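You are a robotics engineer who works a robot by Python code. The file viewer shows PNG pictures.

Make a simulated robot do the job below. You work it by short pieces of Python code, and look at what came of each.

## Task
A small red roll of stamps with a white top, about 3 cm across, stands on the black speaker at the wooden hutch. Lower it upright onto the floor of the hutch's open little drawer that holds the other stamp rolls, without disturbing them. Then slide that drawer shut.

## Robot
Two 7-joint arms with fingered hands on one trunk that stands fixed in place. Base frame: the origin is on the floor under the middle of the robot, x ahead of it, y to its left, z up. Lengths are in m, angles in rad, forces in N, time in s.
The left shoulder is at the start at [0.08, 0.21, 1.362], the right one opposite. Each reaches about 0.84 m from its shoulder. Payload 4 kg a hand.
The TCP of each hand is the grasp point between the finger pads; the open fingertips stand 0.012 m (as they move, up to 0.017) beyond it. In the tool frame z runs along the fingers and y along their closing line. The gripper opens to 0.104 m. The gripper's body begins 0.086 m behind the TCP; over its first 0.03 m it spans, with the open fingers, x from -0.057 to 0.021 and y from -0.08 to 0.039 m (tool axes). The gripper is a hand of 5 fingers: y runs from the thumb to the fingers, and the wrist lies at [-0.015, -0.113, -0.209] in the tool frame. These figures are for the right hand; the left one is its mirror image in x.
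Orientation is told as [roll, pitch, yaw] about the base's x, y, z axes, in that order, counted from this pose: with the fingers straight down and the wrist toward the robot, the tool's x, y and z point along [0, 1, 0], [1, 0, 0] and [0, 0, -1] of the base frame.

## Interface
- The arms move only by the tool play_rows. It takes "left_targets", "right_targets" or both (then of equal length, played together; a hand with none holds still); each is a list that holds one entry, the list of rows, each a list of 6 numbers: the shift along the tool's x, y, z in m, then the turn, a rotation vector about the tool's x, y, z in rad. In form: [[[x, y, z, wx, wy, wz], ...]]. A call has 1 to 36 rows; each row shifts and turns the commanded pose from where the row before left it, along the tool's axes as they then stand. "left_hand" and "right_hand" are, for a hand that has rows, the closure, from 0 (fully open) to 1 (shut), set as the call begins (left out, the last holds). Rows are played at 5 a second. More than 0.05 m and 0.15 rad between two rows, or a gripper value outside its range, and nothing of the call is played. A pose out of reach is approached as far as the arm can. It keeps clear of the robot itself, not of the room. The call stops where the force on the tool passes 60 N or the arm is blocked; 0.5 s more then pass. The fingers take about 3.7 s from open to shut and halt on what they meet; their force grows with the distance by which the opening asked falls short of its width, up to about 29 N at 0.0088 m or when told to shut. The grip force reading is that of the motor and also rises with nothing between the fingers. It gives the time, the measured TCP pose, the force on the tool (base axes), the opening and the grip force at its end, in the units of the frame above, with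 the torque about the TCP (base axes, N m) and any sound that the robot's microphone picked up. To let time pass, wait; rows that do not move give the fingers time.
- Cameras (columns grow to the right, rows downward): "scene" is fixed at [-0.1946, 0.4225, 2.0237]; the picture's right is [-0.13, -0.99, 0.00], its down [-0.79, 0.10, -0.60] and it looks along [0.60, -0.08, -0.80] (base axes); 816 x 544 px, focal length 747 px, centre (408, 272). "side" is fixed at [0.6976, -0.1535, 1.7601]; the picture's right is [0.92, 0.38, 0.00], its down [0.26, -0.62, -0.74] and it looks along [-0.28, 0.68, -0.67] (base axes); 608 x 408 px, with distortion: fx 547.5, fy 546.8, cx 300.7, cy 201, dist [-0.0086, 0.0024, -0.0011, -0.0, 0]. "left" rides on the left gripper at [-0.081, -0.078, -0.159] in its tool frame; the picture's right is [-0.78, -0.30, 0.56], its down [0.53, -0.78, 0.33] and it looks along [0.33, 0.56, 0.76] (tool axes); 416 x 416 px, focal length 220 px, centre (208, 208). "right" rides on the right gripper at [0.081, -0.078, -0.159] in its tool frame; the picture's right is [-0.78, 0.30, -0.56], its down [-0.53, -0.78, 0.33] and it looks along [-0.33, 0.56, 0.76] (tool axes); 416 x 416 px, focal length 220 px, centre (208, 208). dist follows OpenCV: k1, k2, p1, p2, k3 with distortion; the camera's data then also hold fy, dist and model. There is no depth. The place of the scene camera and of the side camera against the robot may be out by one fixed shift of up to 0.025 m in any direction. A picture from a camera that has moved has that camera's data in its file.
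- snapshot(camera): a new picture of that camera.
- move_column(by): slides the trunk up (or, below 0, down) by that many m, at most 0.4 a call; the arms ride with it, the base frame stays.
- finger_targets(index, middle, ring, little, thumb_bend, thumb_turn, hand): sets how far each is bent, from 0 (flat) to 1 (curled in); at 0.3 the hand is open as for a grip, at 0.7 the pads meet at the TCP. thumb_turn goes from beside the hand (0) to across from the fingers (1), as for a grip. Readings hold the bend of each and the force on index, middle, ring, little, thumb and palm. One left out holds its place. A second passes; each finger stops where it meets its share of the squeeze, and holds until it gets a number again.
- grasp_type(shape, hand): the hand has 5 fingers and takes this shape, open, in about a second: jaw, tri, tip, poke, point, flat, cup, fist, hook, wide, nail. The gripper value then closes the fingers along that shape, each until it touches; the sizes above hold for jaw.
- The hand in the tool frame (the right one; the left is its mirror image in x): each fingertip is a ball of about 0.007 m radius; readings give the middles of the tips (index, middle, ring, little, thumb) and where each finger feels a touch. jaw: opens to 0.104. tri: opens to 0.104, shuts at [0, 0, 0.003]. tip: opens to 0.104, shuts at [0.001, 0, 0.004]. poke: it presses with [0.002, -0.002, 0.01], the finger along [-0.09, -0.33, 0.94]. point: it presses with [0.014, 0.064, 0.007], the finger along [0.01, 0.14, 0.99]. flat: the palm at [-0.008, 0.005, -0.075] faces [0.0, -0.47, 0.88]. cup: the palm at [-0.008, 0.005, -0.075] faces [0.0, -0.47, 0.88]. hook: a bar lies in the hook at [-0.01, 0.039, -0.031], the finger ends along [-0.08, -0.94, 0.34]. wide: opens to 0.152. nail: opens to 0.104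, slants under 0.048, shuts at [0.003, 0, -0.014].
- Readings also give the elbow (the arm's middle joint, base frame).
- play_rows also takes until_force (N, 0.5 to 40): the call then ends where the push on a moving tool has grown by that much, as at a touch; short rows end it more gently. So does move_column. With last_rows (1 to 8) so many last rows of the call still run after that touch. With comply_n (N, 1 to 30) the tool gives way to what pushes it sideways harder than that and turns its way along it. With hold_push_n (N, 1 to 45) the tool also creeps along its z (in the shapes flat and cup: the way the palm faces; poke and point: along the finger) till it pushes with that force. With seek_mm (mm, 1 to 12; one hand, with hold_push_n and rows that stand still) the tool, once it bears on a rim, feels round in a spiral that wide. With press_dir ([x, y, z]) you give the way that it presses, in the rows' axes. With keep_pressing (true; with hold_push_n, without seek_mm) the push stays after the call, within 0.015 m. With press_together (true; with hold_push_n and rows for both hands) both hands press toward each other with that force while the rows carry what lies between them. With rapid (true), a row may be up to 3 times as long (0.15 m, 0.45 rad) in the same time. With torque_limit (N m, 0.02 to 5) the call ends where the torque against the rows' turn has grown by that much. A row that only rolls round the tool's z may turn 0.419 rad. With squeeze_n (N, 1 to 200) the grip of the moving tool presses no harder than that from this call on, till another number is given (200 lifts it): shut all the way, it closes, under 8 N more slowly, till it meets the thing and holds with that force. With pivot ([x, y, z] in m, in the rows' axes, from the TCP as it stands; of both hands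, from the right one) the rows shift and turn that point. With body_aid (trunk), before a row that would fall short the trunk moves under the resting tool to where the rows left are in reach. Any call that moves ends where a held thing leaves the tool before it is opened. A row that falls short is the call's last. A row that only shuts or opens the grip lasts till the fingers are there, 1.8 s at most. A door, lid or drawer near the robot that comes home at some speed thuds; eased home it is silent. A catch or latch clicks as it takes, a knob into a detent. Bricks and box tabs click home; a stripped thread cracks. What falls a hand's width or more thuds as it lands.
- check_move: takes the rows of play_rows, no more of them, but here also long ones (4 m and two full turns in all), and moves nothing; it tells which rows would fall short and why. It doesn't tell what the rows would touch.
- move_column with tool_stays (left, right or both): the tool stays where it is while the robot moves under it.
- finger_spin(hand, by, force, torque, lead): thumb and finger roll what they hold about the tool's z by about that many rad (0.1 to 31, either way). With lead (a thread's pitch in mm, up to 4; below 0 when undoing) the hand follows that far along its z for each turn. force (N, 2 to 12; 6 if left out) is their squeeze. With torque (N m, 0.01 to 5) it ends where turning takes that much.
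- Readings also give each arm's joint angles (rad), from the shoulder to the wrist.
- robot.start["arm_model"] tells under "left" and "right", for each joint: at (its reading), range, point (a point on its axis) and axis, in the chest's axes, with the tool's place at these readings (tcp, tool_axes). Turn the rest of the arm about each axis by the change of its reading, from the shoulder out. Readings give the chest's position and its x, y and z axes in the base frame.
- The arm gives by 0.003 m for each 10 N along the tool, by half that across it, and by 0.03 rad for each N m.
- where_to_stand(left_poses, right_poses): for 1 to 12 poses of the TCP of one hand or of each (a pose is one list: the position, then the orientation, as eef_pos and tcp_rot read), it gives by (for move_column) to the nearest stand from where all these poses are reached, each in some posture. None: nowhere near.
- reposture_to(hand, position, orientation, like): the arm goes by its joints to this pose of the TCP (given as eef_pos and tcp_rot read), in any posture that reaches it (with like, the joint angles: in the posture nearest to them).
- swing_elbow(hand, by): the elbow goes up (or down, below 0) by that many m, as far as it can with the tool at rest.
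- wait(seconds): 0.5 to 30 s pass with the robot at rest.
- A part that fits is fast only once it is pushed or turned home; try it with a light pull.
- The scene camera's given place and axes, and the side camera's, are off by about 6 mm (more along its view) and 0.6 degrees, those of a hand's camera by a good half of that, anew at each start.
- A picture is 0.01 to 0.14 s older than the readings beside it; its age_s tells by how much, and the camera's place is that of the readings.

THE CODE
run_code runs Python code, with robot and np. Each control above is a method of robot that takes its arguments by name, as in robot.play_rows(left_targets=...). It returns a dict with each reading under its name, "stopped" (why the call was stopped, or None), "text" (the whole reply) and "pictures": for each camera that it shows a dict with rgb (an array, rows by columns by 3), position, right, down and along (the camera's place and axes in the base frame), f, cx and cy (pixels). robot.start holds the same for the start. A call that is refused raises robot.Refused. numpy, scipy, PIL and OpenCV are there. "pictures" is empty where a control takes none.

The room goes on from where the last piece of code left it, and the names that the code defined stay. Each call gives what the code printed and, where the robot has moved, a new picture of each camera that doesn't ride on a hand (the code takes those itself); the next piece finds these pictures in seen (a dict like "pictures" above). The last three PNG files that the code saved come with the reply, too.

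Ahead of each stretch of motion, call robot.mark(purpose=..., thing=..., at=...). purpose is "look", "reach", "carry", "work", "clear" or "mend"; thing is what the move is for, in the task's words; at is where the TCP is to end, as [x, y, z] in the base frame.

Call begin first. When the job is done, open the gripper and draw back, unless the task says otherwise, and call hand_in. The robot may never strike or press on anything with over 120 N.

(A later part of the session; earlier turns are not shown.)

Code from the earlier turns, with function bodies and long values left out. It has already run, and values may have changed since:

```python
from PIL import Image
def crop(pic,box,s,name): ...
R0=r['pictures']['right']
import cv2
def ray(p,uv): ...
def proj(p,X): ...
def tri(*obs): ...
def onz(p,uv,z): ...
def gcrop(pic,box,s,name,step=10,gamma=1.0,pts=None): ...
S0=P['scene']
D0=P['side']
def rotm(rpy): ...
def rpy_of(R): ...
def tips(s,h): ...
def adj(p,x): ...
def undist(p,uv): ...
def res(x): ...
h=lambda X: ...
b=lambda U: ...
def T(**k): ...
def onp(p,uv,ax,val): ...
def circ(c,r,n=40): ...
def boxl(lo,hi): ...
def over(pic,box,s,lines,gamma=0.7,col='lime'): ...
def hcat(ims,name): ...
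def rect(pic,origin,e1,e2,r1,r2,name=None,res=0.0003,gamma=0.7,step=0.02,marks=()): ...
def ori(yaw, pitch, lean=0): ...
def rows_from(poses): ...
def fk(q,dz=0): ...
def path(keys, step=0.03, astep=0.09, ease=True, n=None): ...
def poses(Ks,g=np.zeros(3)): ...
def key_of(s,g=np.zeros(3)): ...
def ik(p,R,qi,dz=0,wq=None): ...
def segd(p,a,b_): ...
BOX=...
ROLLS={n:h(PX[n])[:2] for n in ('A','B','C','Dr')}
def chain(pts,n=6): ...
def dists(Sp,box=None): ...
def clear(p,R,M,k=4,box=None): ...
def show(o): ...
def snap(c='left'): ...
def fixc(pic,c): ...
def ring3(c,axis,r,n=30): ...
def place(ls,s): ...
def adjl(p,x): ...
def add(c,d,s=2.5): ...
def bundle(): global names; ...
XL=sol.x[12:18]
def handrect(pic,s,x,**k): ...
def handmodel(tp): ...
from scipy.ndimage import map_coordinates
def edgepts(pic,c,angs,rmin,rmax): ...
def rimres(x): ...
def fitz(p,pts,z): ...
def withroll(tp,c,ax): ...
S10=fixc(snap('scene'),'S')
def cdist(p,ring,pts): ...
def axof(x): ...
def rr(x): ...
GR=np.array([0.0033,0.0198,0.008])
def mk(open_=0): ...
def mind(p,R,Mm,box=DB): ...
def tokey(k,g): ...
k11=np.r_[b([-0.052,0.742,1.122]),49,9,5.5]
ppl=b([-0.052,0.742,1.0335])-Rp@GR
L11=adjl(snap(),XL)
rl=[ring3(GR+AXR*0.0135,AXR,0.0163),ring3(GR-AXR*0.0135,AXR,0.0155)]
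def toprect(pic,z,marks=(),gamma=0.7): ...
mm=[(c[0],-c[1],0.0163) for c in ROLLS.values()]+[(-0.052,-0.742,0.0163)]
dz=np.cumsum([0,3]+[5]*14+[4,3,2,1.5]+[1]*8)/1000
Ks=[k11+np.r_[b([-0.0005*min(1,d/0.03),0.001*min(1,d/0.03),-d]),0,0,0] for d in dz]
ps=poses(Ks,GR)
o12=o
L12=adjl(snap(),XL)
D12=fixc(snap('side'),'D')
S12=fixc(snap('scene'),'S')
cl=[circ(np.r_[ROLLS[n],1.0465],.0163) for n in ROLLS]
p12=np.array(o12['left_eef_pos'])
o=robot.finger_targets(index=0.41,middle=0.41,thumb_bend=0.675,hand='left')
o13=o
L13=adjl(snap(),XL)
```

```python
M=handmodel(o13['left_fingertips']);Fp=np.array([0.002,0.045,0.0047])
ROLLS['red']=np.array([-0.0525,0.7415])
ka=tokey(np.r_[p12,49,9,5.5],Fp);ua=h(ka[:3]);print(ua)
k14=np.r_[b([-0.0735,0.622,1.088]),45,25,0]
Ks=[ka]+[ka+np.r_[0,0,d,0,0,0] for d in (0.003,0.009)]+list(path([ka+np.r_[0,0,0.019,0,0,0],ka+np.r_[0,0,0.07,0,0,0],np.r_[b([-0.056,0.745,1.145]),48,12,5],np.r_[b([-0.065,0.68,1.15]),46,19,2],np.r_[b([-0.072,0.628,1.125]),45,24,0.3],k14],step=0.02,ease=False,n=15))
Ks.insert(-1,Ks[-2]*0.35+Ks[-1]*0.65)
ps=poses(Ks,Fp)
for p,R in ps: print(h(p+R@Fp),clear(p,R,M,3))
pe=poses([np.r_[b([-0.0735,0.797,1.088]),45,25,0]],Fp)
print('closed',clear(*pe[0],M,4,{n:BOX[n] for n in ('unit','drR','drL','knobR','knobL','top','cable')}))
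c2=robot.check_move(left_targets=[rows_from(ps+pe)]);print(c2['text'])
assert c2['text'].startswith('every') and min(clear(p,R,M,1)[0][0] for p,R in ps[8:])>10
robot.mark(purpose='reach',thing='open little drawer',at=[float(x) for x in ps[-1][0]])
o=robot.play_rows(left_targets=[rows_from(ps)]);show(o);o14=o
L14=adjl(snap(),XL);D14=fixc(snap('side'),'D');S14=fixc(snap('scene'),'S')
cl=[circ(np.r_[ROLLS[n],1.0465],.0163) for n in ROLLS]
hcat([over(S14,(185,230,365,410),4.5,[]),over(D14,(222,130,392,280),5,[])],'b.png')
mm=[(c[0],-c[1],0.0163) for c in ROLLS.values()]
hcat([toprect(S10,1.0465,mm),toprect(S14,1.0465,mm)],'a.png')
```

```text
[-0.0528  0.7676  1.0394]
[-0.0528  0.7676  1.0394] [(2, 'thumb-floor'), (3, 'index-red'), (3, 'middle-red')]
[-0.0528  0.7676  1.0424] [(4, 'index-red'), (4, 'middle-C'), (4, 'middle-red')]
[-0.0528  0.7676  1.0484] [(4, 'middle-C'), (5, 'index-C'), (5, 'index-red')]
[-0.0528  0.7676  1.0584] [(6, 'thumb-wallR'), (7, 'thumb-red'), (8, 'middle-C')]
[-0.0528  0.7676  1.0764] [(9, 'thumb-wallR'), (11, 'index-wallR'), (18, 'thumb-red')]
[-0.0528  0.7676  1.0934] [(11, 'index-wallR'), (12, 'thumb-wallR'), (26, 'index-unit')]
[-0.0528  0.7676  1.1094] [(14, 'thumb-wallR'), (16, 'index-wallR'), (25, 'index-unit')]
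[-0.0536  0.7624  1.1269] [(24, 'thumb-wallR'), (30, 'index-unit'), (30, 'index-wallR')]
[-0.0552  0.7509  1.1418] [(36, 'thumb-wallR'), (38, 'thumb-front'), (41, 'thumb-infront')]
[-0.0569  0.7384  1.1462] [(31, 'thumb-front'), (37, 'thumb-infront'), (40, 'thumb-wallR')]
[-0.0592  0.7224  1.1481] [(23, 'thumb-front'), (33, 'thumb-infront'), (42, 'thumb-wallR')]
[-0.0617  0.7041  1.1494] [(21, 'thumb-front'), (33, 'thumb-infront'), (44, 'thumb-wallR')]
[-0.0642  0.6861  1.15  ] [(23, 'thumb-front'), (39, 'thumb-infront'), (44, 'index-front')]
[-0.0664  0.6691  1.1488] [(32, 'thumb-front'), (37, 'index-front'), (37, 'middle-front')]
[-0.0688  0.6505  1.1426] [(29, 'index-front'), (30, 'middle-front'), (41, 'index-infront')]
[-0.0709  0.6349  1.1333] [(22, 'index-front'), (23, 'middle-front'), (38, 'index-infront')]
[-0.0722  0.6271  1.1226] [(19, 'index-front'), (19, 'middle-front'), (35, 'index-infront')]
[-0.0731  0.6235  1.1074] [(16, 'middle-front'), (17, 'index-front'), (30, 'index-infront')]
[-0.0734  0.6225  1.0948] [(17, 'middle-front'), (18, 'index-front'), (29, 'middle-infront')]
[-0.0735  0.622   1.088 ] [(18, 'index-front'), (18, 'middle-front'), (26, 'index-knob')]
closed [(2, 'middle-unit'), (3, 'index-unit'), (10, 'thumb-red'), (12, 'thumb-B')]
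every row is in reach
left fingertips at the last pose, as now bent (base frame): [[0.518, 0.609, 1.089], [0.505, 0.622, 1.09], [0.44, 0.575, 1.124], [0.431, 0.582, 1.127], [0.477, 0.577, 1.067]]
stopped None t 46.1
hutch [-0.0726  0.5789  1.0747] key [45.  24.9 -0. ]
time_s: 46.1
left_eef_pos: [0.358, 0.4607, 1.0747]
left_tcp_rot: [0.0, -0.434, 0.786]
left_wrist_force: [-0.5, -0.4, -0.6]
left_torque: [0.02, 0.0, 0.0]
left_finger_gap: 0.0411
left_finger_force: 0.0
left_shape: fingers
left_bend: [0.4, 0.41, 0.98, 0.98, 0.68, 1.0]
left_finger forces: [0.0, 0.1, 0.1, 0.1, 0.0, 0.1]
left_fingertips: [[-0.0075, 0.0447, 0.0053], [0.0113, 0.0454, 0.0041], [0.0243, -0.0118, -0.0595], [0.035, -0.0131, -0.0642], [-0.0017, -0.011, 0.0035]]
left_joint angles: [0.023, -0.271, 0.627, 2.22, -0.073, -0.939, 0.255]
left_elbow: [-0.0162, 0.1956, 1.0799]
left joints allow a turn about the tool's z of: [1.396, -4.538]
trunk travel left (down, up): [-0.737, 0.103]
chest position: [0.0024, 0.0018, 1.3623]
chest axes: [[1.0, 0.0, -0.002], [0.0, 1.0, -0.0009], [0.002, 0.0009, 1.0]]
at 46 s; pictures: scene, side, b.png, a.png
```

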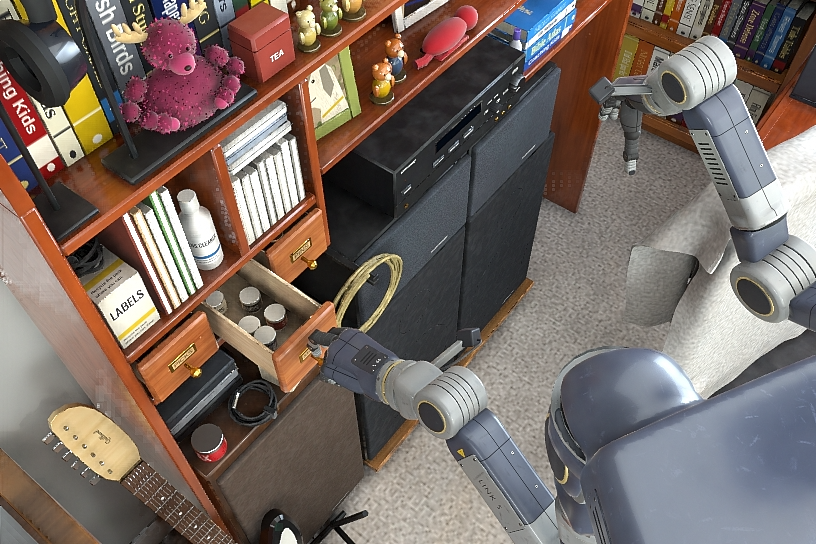

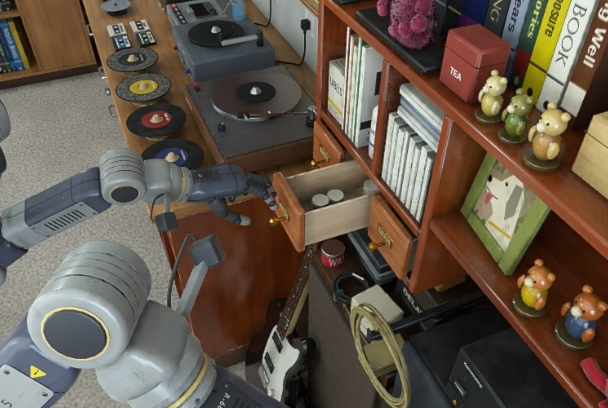

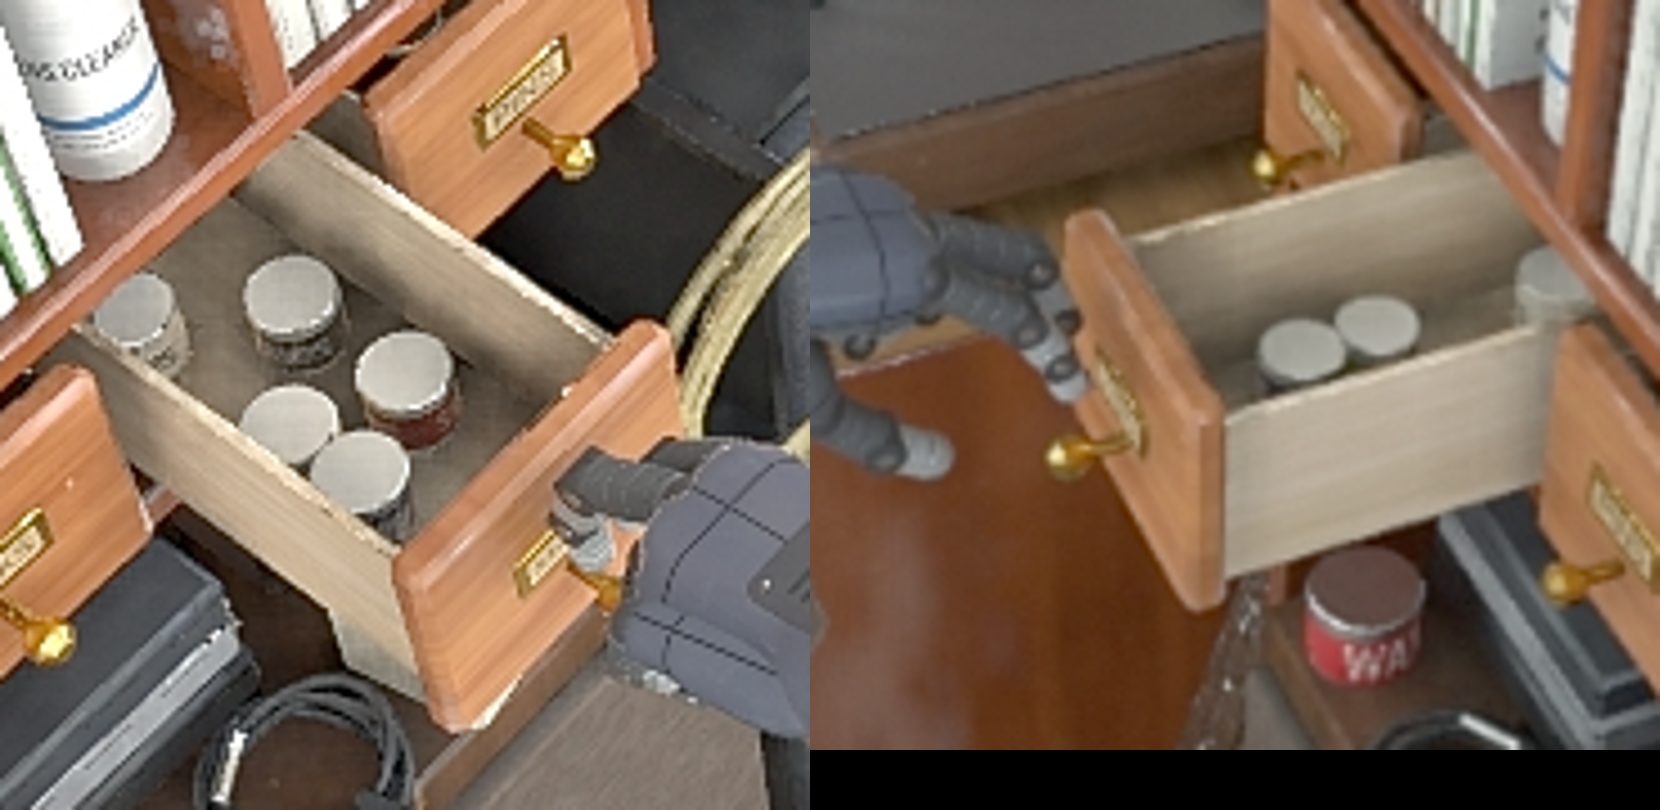

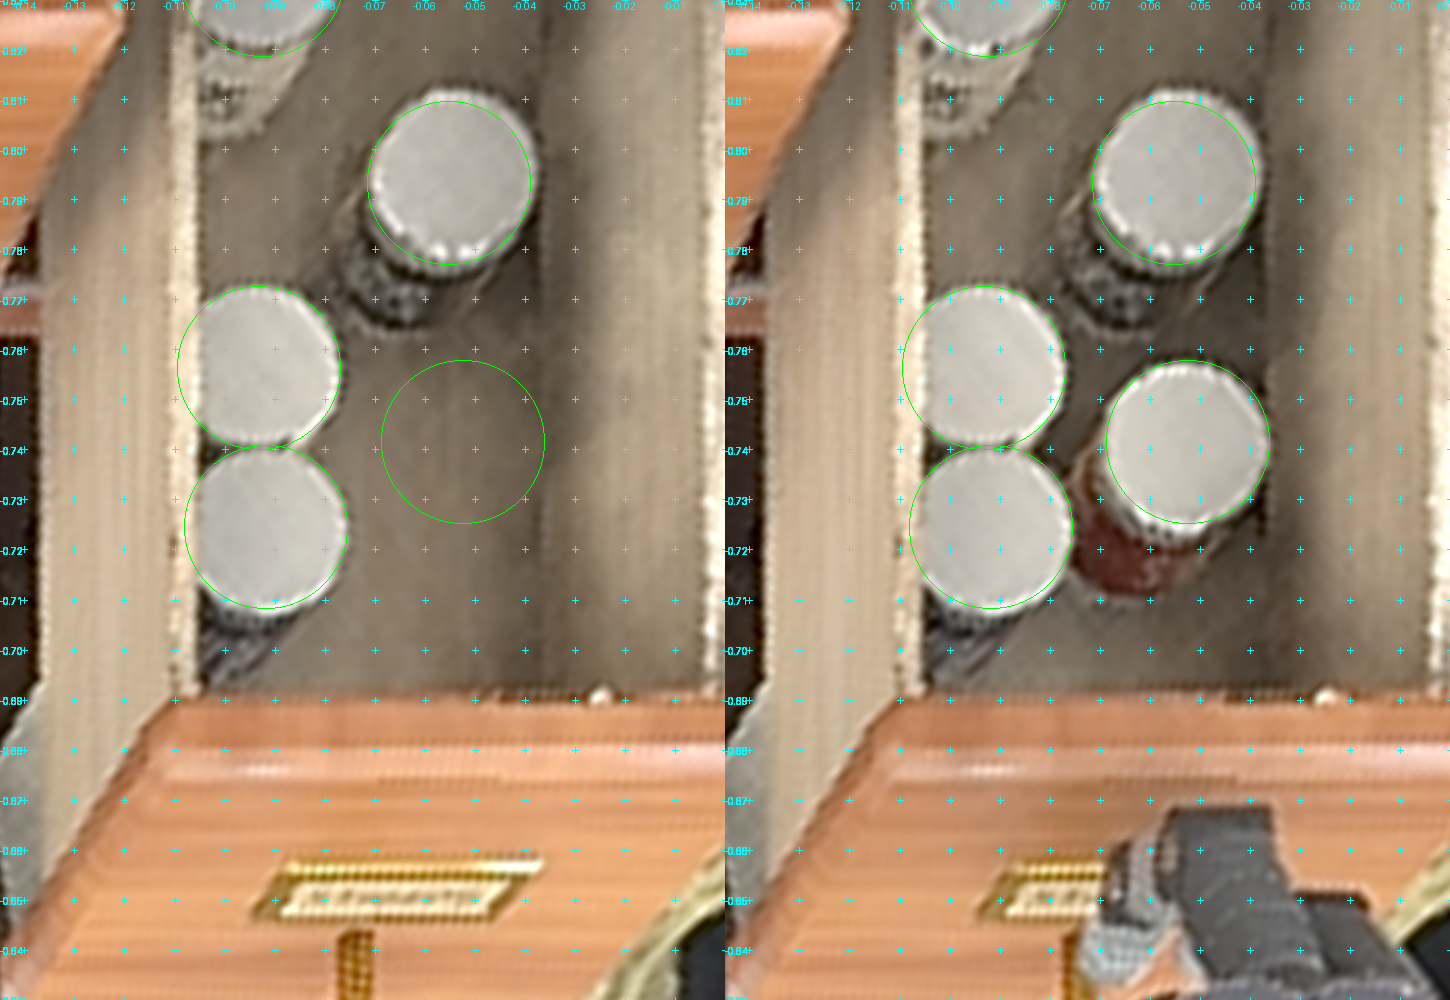

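```python
dv=np.cumsum([0,3,5,5,3,3,3,4]+[5]*23+[3])/1000
Ks=[np.r_[b([-0.0735,0.622+d,1.088]),45,25+5*min(1,d/0.018),0] for d in dv];print(h(Ks[-1][:3]))
ps=poses(Ks,Fp)
pend=poses([np.r_[b([-0.0735,0.79,1.088]),45,30,0]],Fp)[0][0]
robot.mark(purpose='work',thing='open little drawer',at=[float(x) for x in pend])
o=robot.play_rows(left_targets=[rows_from(ps)],until_force=10,squeeze_n=200);show(o);o15=o;k15=Ks[-1]
print(h(tips(o,'left')),h(o['left_wrist_force']))
L15=adjl(snap(),XL);D15=fixc(snap('side'),'D');S15=fixc(snap('scene'),'S')
hcat([over(S15,(165,210,345,390),4.5,[]),over(D15,(270,110,440,290),4.5,[])],'b.png')
over(L15,(60,60,380,340),3.5,[]).save('a.png')
```

```text
[-0.0735  0.766   1.088 ]
stopped None t 52.9
hutch [-0.0717  0.7245  1.0715] key [45.  29.8 -0. ]
time_s: 52.9
left_eef_pos: [0.4616, 0.563, 1.0715]
left_tcp_rot: [0.0, -0.52, 0.785]
left_wrist_force: [-0.6, -0.8, 0.5]
left_torque: [-0.02, 0.01, -0.01]
left_finger_gap: 0.0398
left_finger_force: 0.1
left_shape: fingers
left_bend: [0.42, 0.46, 0.98, 0.98, 0.67, 1.0]
left_finger forces: [0.0, 0.1, 0.1, 0.0, 0.0, 0.0]
left_fingertips: [[-0.0087, 0.0417, 0.005], [0.0159, 0.0364, 0.0056], [0.0243, -0.0118, -0.0595], [0.035, -0.0131, -0.0642], [-0.0002, -0.0124, 0.0032]]
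left_joint angles: [0.115, 0.283, 0.782, 1.749, 0.01, -0.794, -0.225]
left_elbow: [0.1514, 0.2046, 1.0708]
left joints allow a turn about the tool's z of: [3.84, -3.491]
trunk travel left (down, up): [-0.737, 0.103]
chest position: [0.0031, 0.003, 1.3619]
chest axes: [[1.0, 0.0, -0.0027], [0.0, 1.0, -0.0012], [0.0027, 0.0012, 1.0]]
[[-0.063   0.7632  1.0879]
 [-0.0876  0.7589  1.0847]
 [-0.096   0.6847  1.1173]
 [-0.1067  0.6812  1.1207]
 [-0.0715  0.7153  1.0626]] [ 0.1414 -0.9899  0.5   ]
at 53 s; pictures: scene, side, b.png, a.png
```

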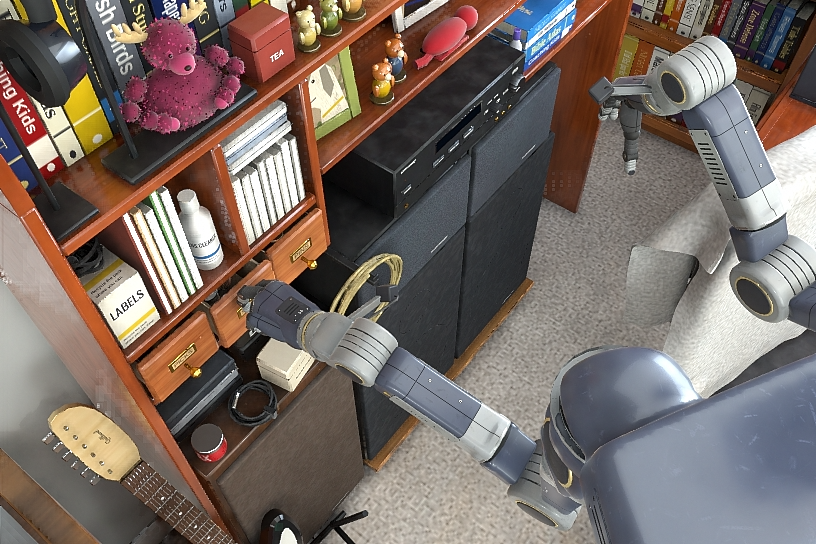

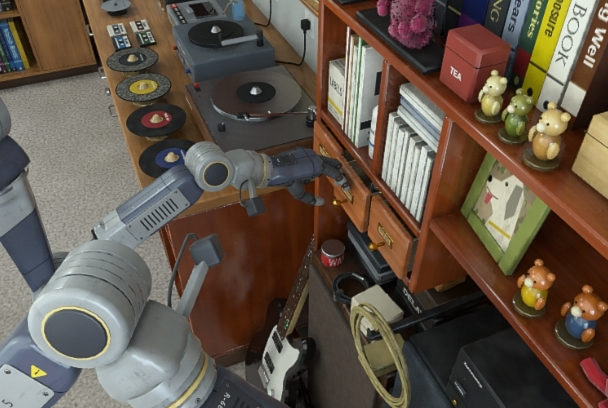

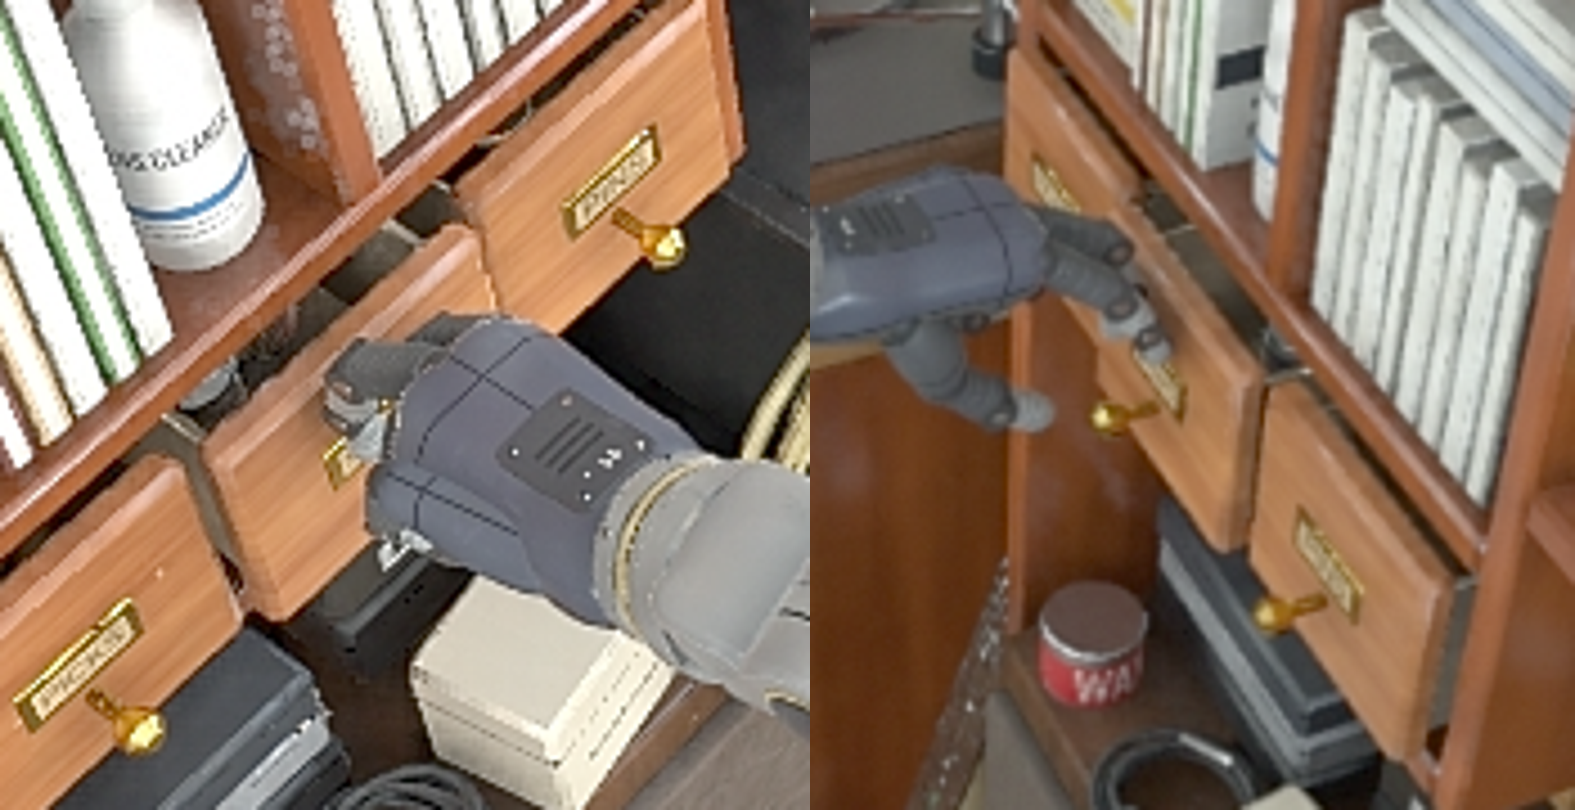

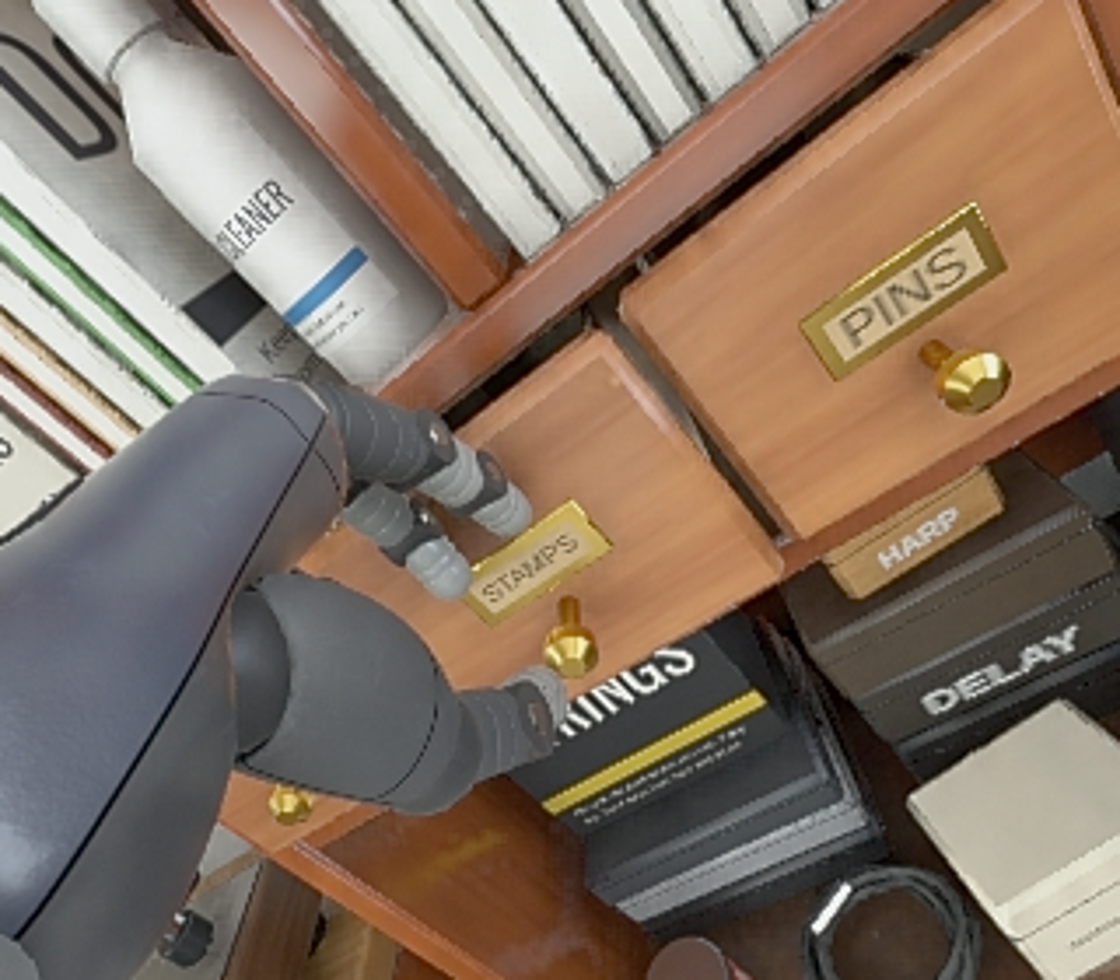

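```python
def knobpos(Dp,guess):
    u,v=proj(Dp,b(guess));a=Dp['rgb'].astype(float);yy,xx=np.mgrid[:a.shape[0],:a.shape[1]]
    for _ in range(4):
        m=((xx+.5-u)**2+(yy+.5-v)**2<25)&(a[...,1]-a[...,2]>0.42*a[...,1])&(a[...,1]>0.6*a[...,0])
        u,v=xx[m].mean()+.5,yy[m].mean()+.5
    return (u,v),onp(Dp,(u,v),2,1.0455)
print('start',knobpos(D14,[-0.073,0.621,1.0455]),'now',knobpos(D15,[-0.073,0.747,1.0455]),'PINS',knobpos(D15,[0.053,0.759,1.0455]))
dv=np.cumsum([0,1.5,2.5,2.5,2]+[1.5]*11)/1000
ps=poses([k15+np.r_[b([0,d,0]),0,0,0] for d in dv],Fp)
robot.mark(purpose='work',thing='open little drawer',at=[float(x) for x in ps[-1][0]])
o=robot.play_rows(left_targets=[rows_from(ps)],until_force=4);show(o);o16=o
print(h(tips(o,'left')),h(o['left_wrist_force']))
L16=adjl(snap(),XL);D16=fixc(snap('side'),'D');S16=fixc(snap('scene'),'S')
print('now',knobpos(D16,[-0.073,h(tips(o,'left'))[0,1]-0.018,1.0455]))
hcat([over(S16,(165,210,345,390),4.5,[]),over(D16,(270,110,440,290),4.5,[])],'b.png')
over(L16,(60,60,380,340),3.5,[]).save('a.png')
```

```text
start ((np.float64(273.2142857142857), np.float64(221.71428571428572)), array([-0.0719,  0.6207,  1.0455])) now ((np.float64(335.5), np.float64(203.09259259259258)), array([-0.0731,  0.7473,  1.0455])) PINS ((np.float64(371.5), np.float64(246.87142857142857)), array([0.0531, 0.7573, 1.0455]))
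stopped stopped in row 11 (left hand): the force on the tool changed by as much as was asked; the commanded pose now lies on the row's line, as far along as the tool got t 55.6
hutch [-0.072   0.7381  1.0696] key [45.  29.9 -0.1]
time_s: 55.6
left_eef_pos: [0.471, 0.5728, 1.0696]
left_tcp_rot: [0.002, -0.521, 0.785]
left_wrist_force: [-4.9, -5.2, -1.3]
left_torque: [0.03, -0.05, -0.03]
left_finger_gap: 0.0402
left_finger_force: 3.2
left_shape: fingers
left_bend: [0.43, 0.46, 0.98, 0.98, 0.67, 1.0]
left_finger forces: [6.5, 0.2, 0.1, 0.1, 0.0, 0.0]
left_fingertips: [[-0.0057, 0.0432, 0.0036], [0.0159, 0.0364, 0.0056], [0.0243, -0.0118, -0.0595], [0.035, -0.0131, -0.0642], [-0.0001, -0.0109, 0.0034]]
left_touch: [[-0.0067, 0.0493, 0.0063], -, -, -, -]
left_joint angles: [0.148, 0.335, 0.773, 1.691, 0.009, -0.778, -0.264]
left_elbow: [0.1652, 0.2083, 1.0741]
left joints allow a turn about the tool's z of: [3.665, -3.491]
trunk travel left (down, up): [-0.737, 0.103]
chest position: [0.0027, 0.0015, 1.3621]
chest axes: [[1.0, 0.0, -0.0019], [0.0, 1.0, -0.0005], [0.0019, 0.0005, 1.0]]
heard: thud
stopped in row 11 (left hand): the force on the tool changed by as much as was asked; the commanded pose now lies on the row's line, as far along as the tool got
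[[-0.0663  0.7773  1.088 ]
 [-0.0879  0.7724  1.0829]
 [-0.0962  0.6982  1.1154]
 [-0.1069  0.6947  1.1188]
 [-0.0719  0.7303  1.0612]] [ 0.2121 -7.1418 -1.3   ]
now ((np.float64(340.55128205128204), np.float64(201.9102564102564)), array([-0.0724,  0.7576,  1.0455]))
at 56 s; pictures: scene, side, b.png, a.png
```

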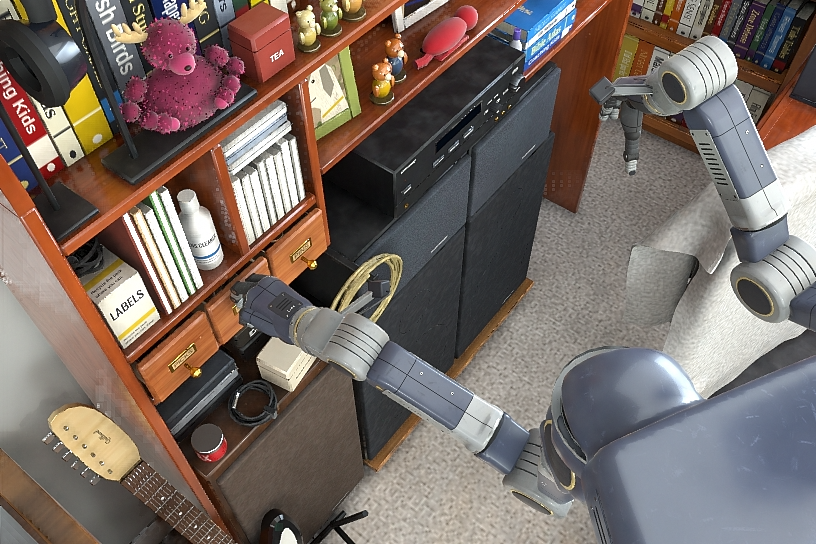

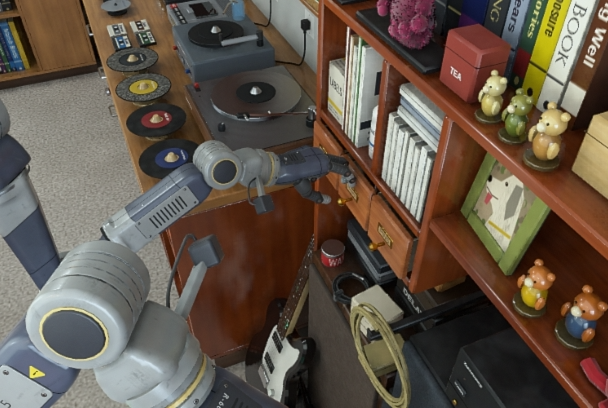

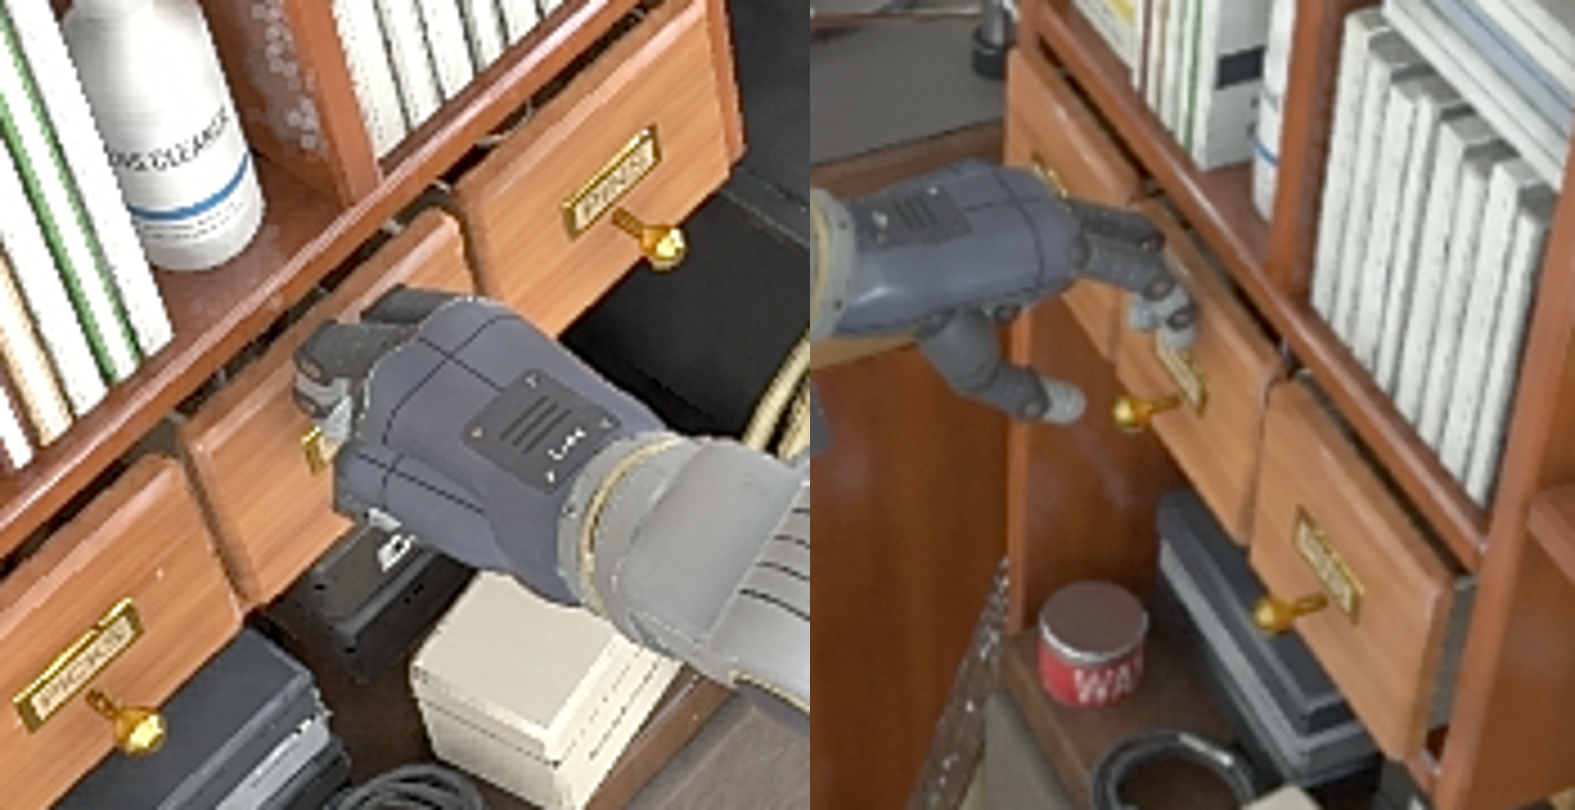

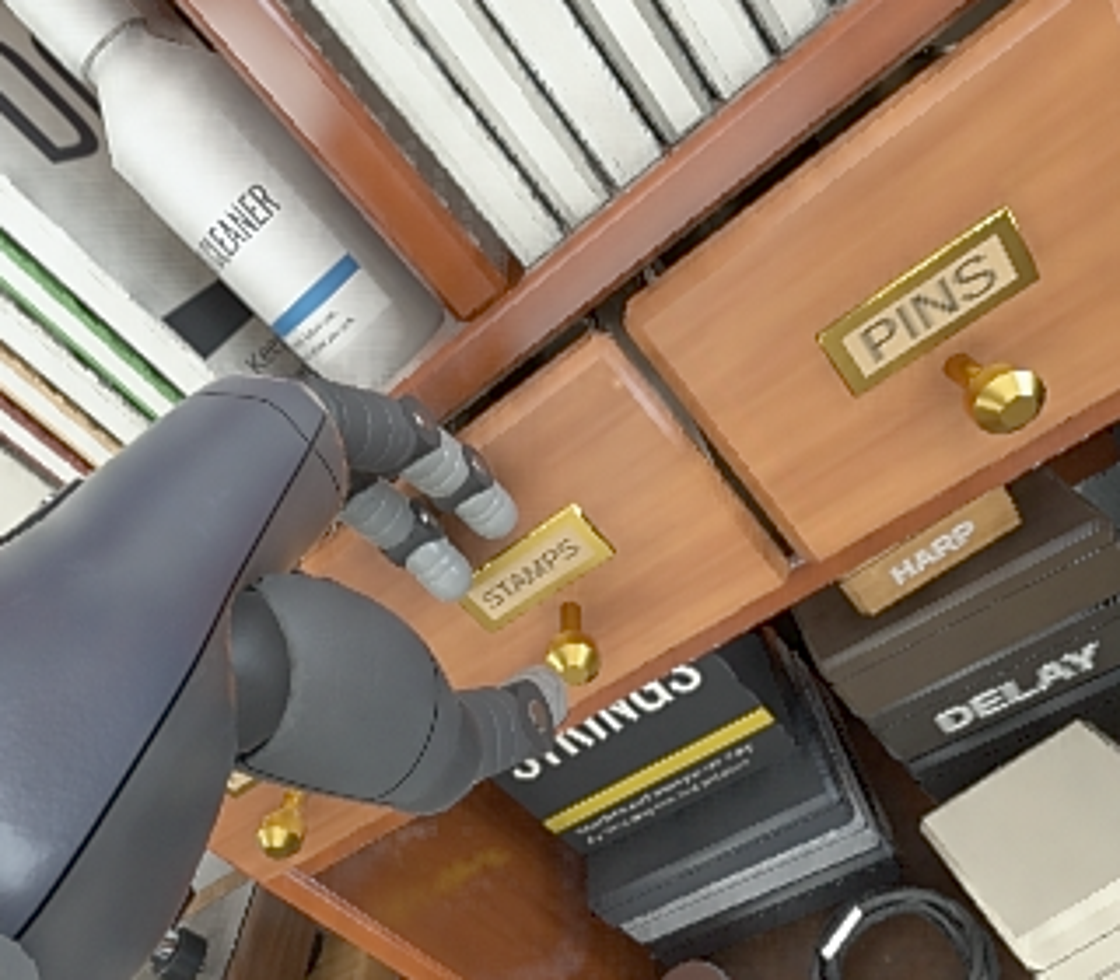

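```python
ka=np.r_[o16['left_eef_pos'],45,30,0]
kb=ka+np.r_[b([0,-0.03,0.003]),0,0,0];kz=ka+np.r_[b([0.03,-0.14,0.06]),-4,-8,0]
robot.mark(purpose='clear',thing='little drawer',at=[float(x) for x in kz[:3]])
o=robot.play_rows(left_targets=[rows_from(poses([ka,ka+(kb-ka)*0.17,ka+(kb-ka)*0.55,kb]))])
ps=poses(path([kb,kz],n=10))
o=robot.play_rows(left_targets=[rows_from(ps)],left_hand=0);show(o);o17=o
L17=adjl(snap(),XL);D17=fixc(snap('side'),'D');S17=fixc(snap('scene'),'S');R17=snap('right')
for g_ in ([-0.2,0.758,1.0455],[-0.073,0.758,1.0455],[0.053,0.758,1.0455]): print(knobpos(D17,g_))
def dif(a,c):
    a=cv2.GaussianBlur(a['rgb'].astype(np.float32),(0,0),1);c=cv2.GaussianBlur(c['rgb'].astype(np.float32),(0,0),1)
    c*=np.median(a/(c+1e-3));return Image.fromarray(np.clip(np.abs(a-c)*4,0,255).astype(np.uint8))
hcat([dif(S0,S17),dif(D0,D17),dif(R0,R17)],'a.png')
hcat([over(S17,(185,240,295,350),7,[],gamma=0.55),over(D17,(300,130,430,290),5,[],gamma=0.6)],'b.png')
Image.fromarray(L17['rgb']).resize((900,900),Image.BICUBIC).save('c.png')
```

```text
stopped None t 59.1
hutch [-0.0416  0.6008  1.1294] key [41.1 21.8  0.1]
time_s: 59.1
left_eef_pos: [0.3954, 0.4542, 1.1294]
left_tcp_rot: [-0.002, -0.381, 0.718]
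left_wrist_force: [0.1, -0.8, -0.3]
left_torque: [-0.04, -0.02, 0.0]
left_finger_gap: 0.1014
left_finger_force: 0.0
left_shape: jaw
left_bend: [0.3, 0.3, 0.3, 0.3, 0.3, 0.97]
left_finger forces: [0.1, 0.0, 0.0, 0.0, 0.0, 0.0]
left_fingertips: [[-0.0059, 0.0587, 0.0017], [0.0111, 0.0595, 0.0039], [0.0279, 0.0602, 0.0003], [0.0436, 0.0569, -0.0192], [0.0, -0.0591, 0.0026]]
left_joint angles: [-0.007, 0.127, 0.726, 2.238, -0.047, -1.304, -0.056]
left_elbow: [0.104, 0.1966, 1.0634]
left joints allow a turn about the tool's z of: [1.222, -3.84]
trunk travel left (down, up): [-0.737, 0.103]
chest position: [0.0034, 0.001, 1.3622]
chest axes: [[1.0, 0.0, -0.0024], [0.0, 1.0, -0.0009], [0.0024, 0.0009, 1.0]]
((np.float64(310.359375), np.float64(164.75)), array([-0.1979,  0.7491,  1.0455]))
((np.float64(339.72222222222223), np.float64(202.24074074074073)), array([-0.0722,  0.7557,  1.0455]))
((np.float64(371.7142857142857), np.float64(245.95238095238096)), array([0.0513, 0.7587, 1.0455]))
at 59 s; pictures: scene, side, a.png, b.png, c.png
```

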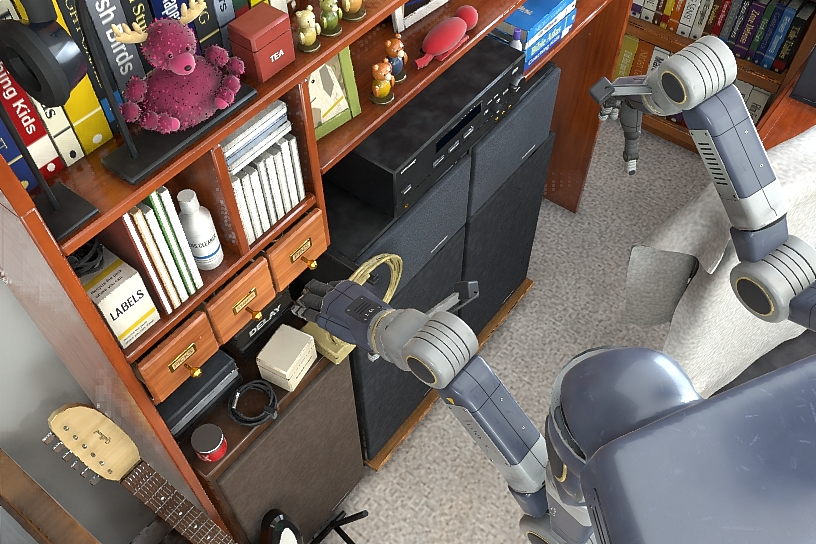

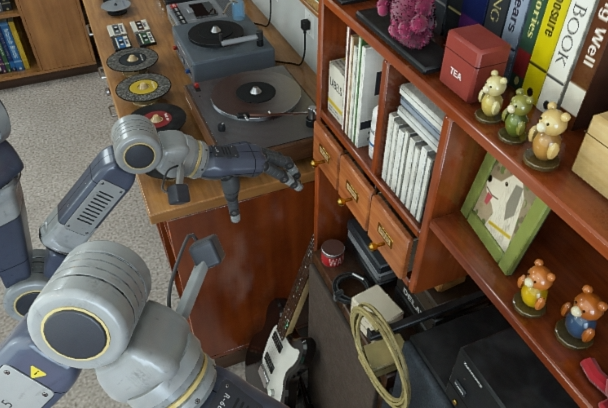

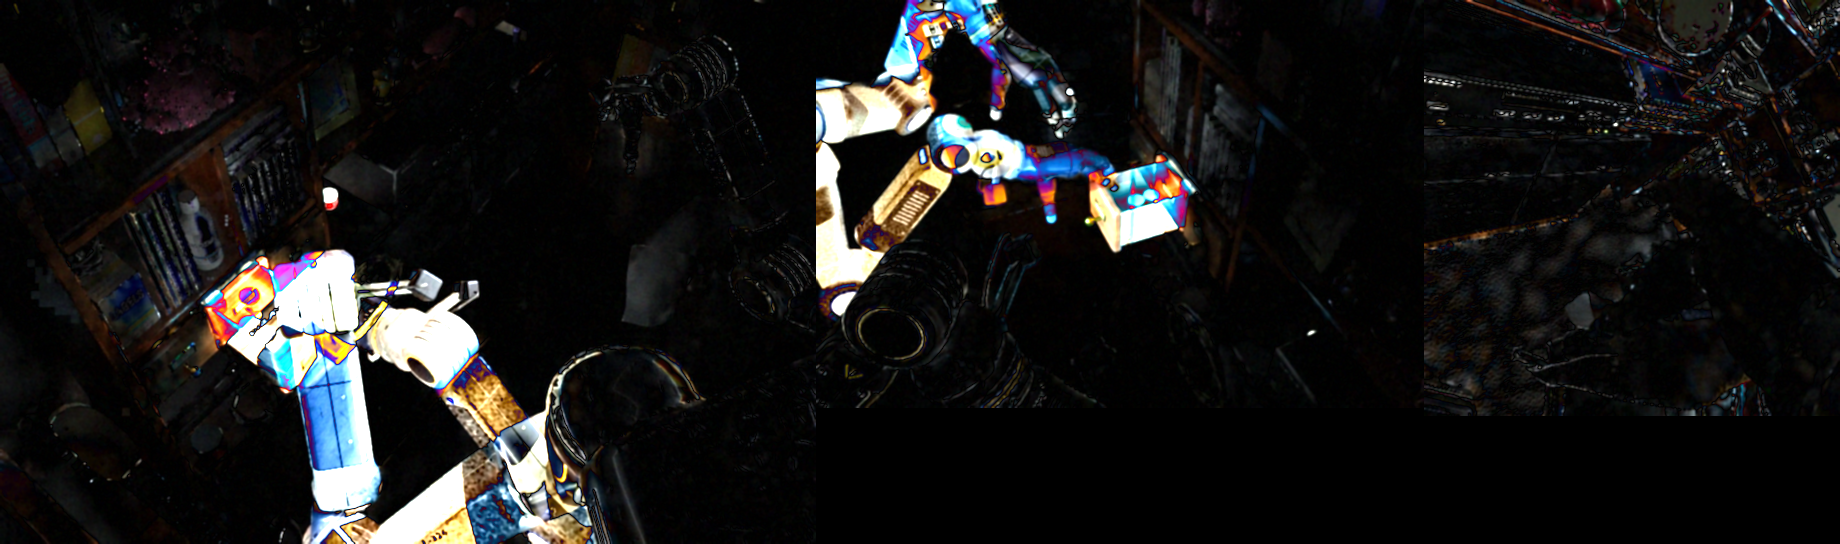

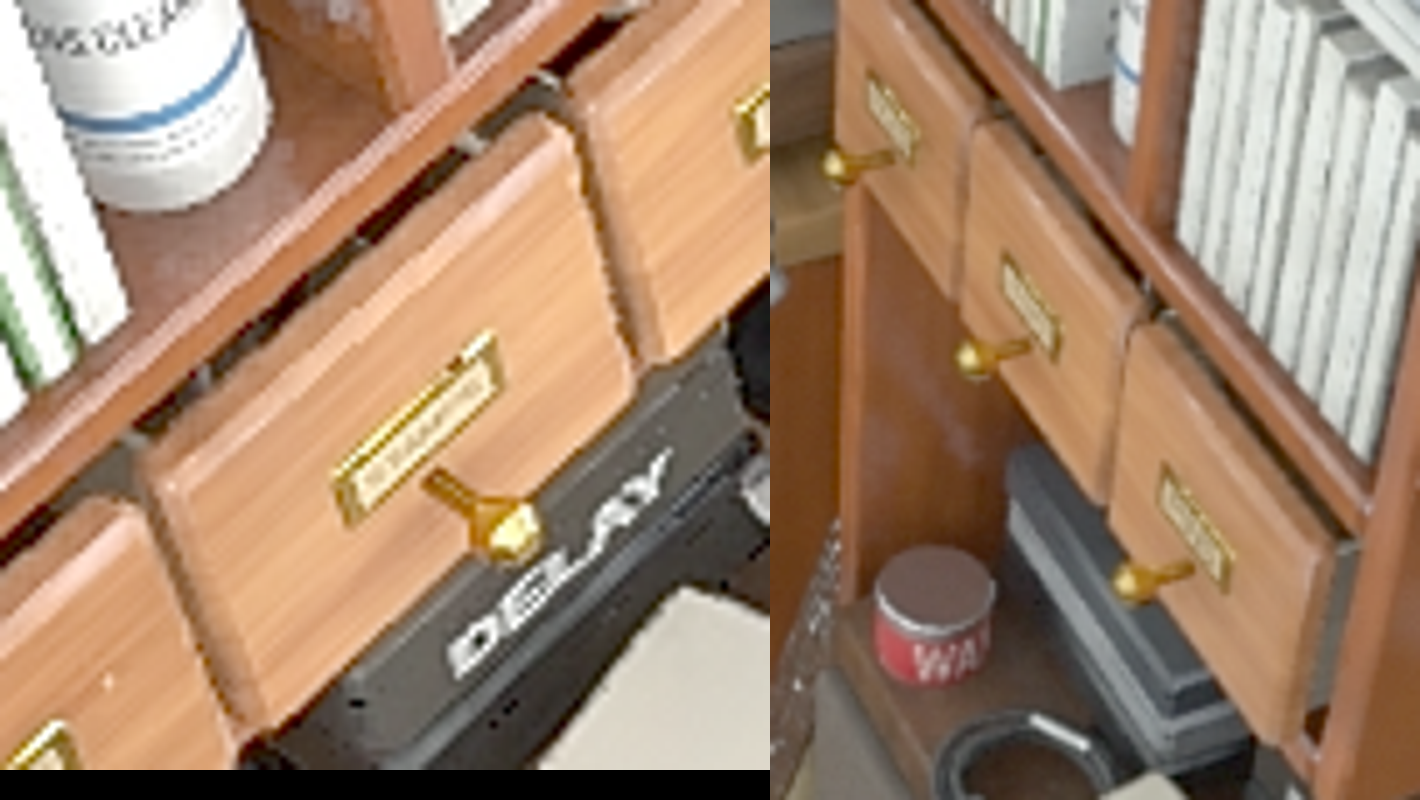

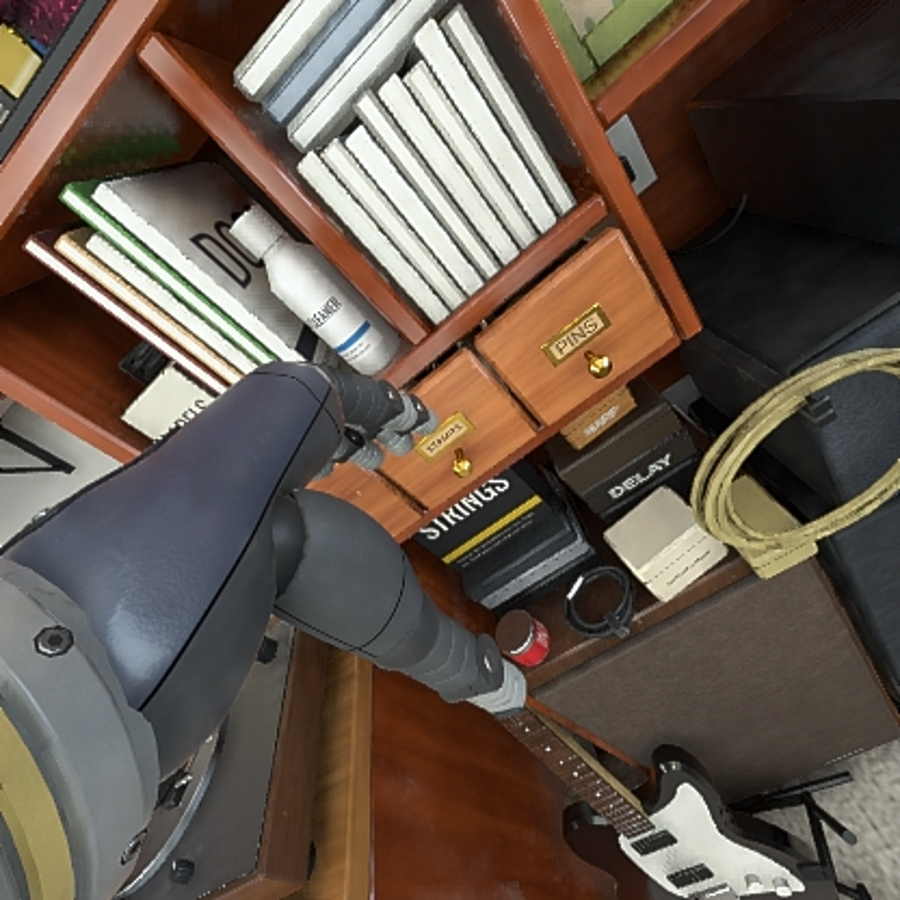

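```python
ims=[rect(p,np.array([0,0,1.106]),b([1,0,0]),b([0,-1,0]),(-0.28,0.13),(-0.825,-0.71),res=0.00028,step=0.02,gamma=0.8) for p in (S16,S17,D17)]
o_=Image.new('RGB',(ims[0].width,sum(i.height for i in ims)))
for i,m in enumerate(ims): o_.paste(m,(0,i*m.height))
o_.save('a.png')
def prof(p,u0,u1):
    U,V=np.meshgrid(np.linspace(u0,u1,60),np.arange(0.775,0.81,0.0001));X=b(np.c_[U.ravel(),V.ravel(),np.full(U.size,1.106)])
    q=proj(p,X)-0.5;g=map_coordinates(p['rgb'][...,0].astype(float),[q[:,1],q[:,0]],order=3).reshape(U.shape).mean(1)
    return round(V[np.argmin(np.gradient(g)),0],4)
for p in (S16,S17): print([prof(p,*r) for r in [(-0.24,-0.2),(-0.18,-0.15),(-0.122,-0.1),(-0.05,-0.028),(0.005,0.03),(0.05,0.09)]])
```

```text
[np.float64(0.7964), np.float64(0.7968), np.float64(0.7876), np.float64(0.788), np.float64(0.7967), np.float64(0.7978)]
[np.float64(0.7963), np.float64(0.7874), np.float64(0.7876), np.float64(0.788), np.float64(0.7966), np.float64(0.7978)]
at 59 s; pictures: a.png
```

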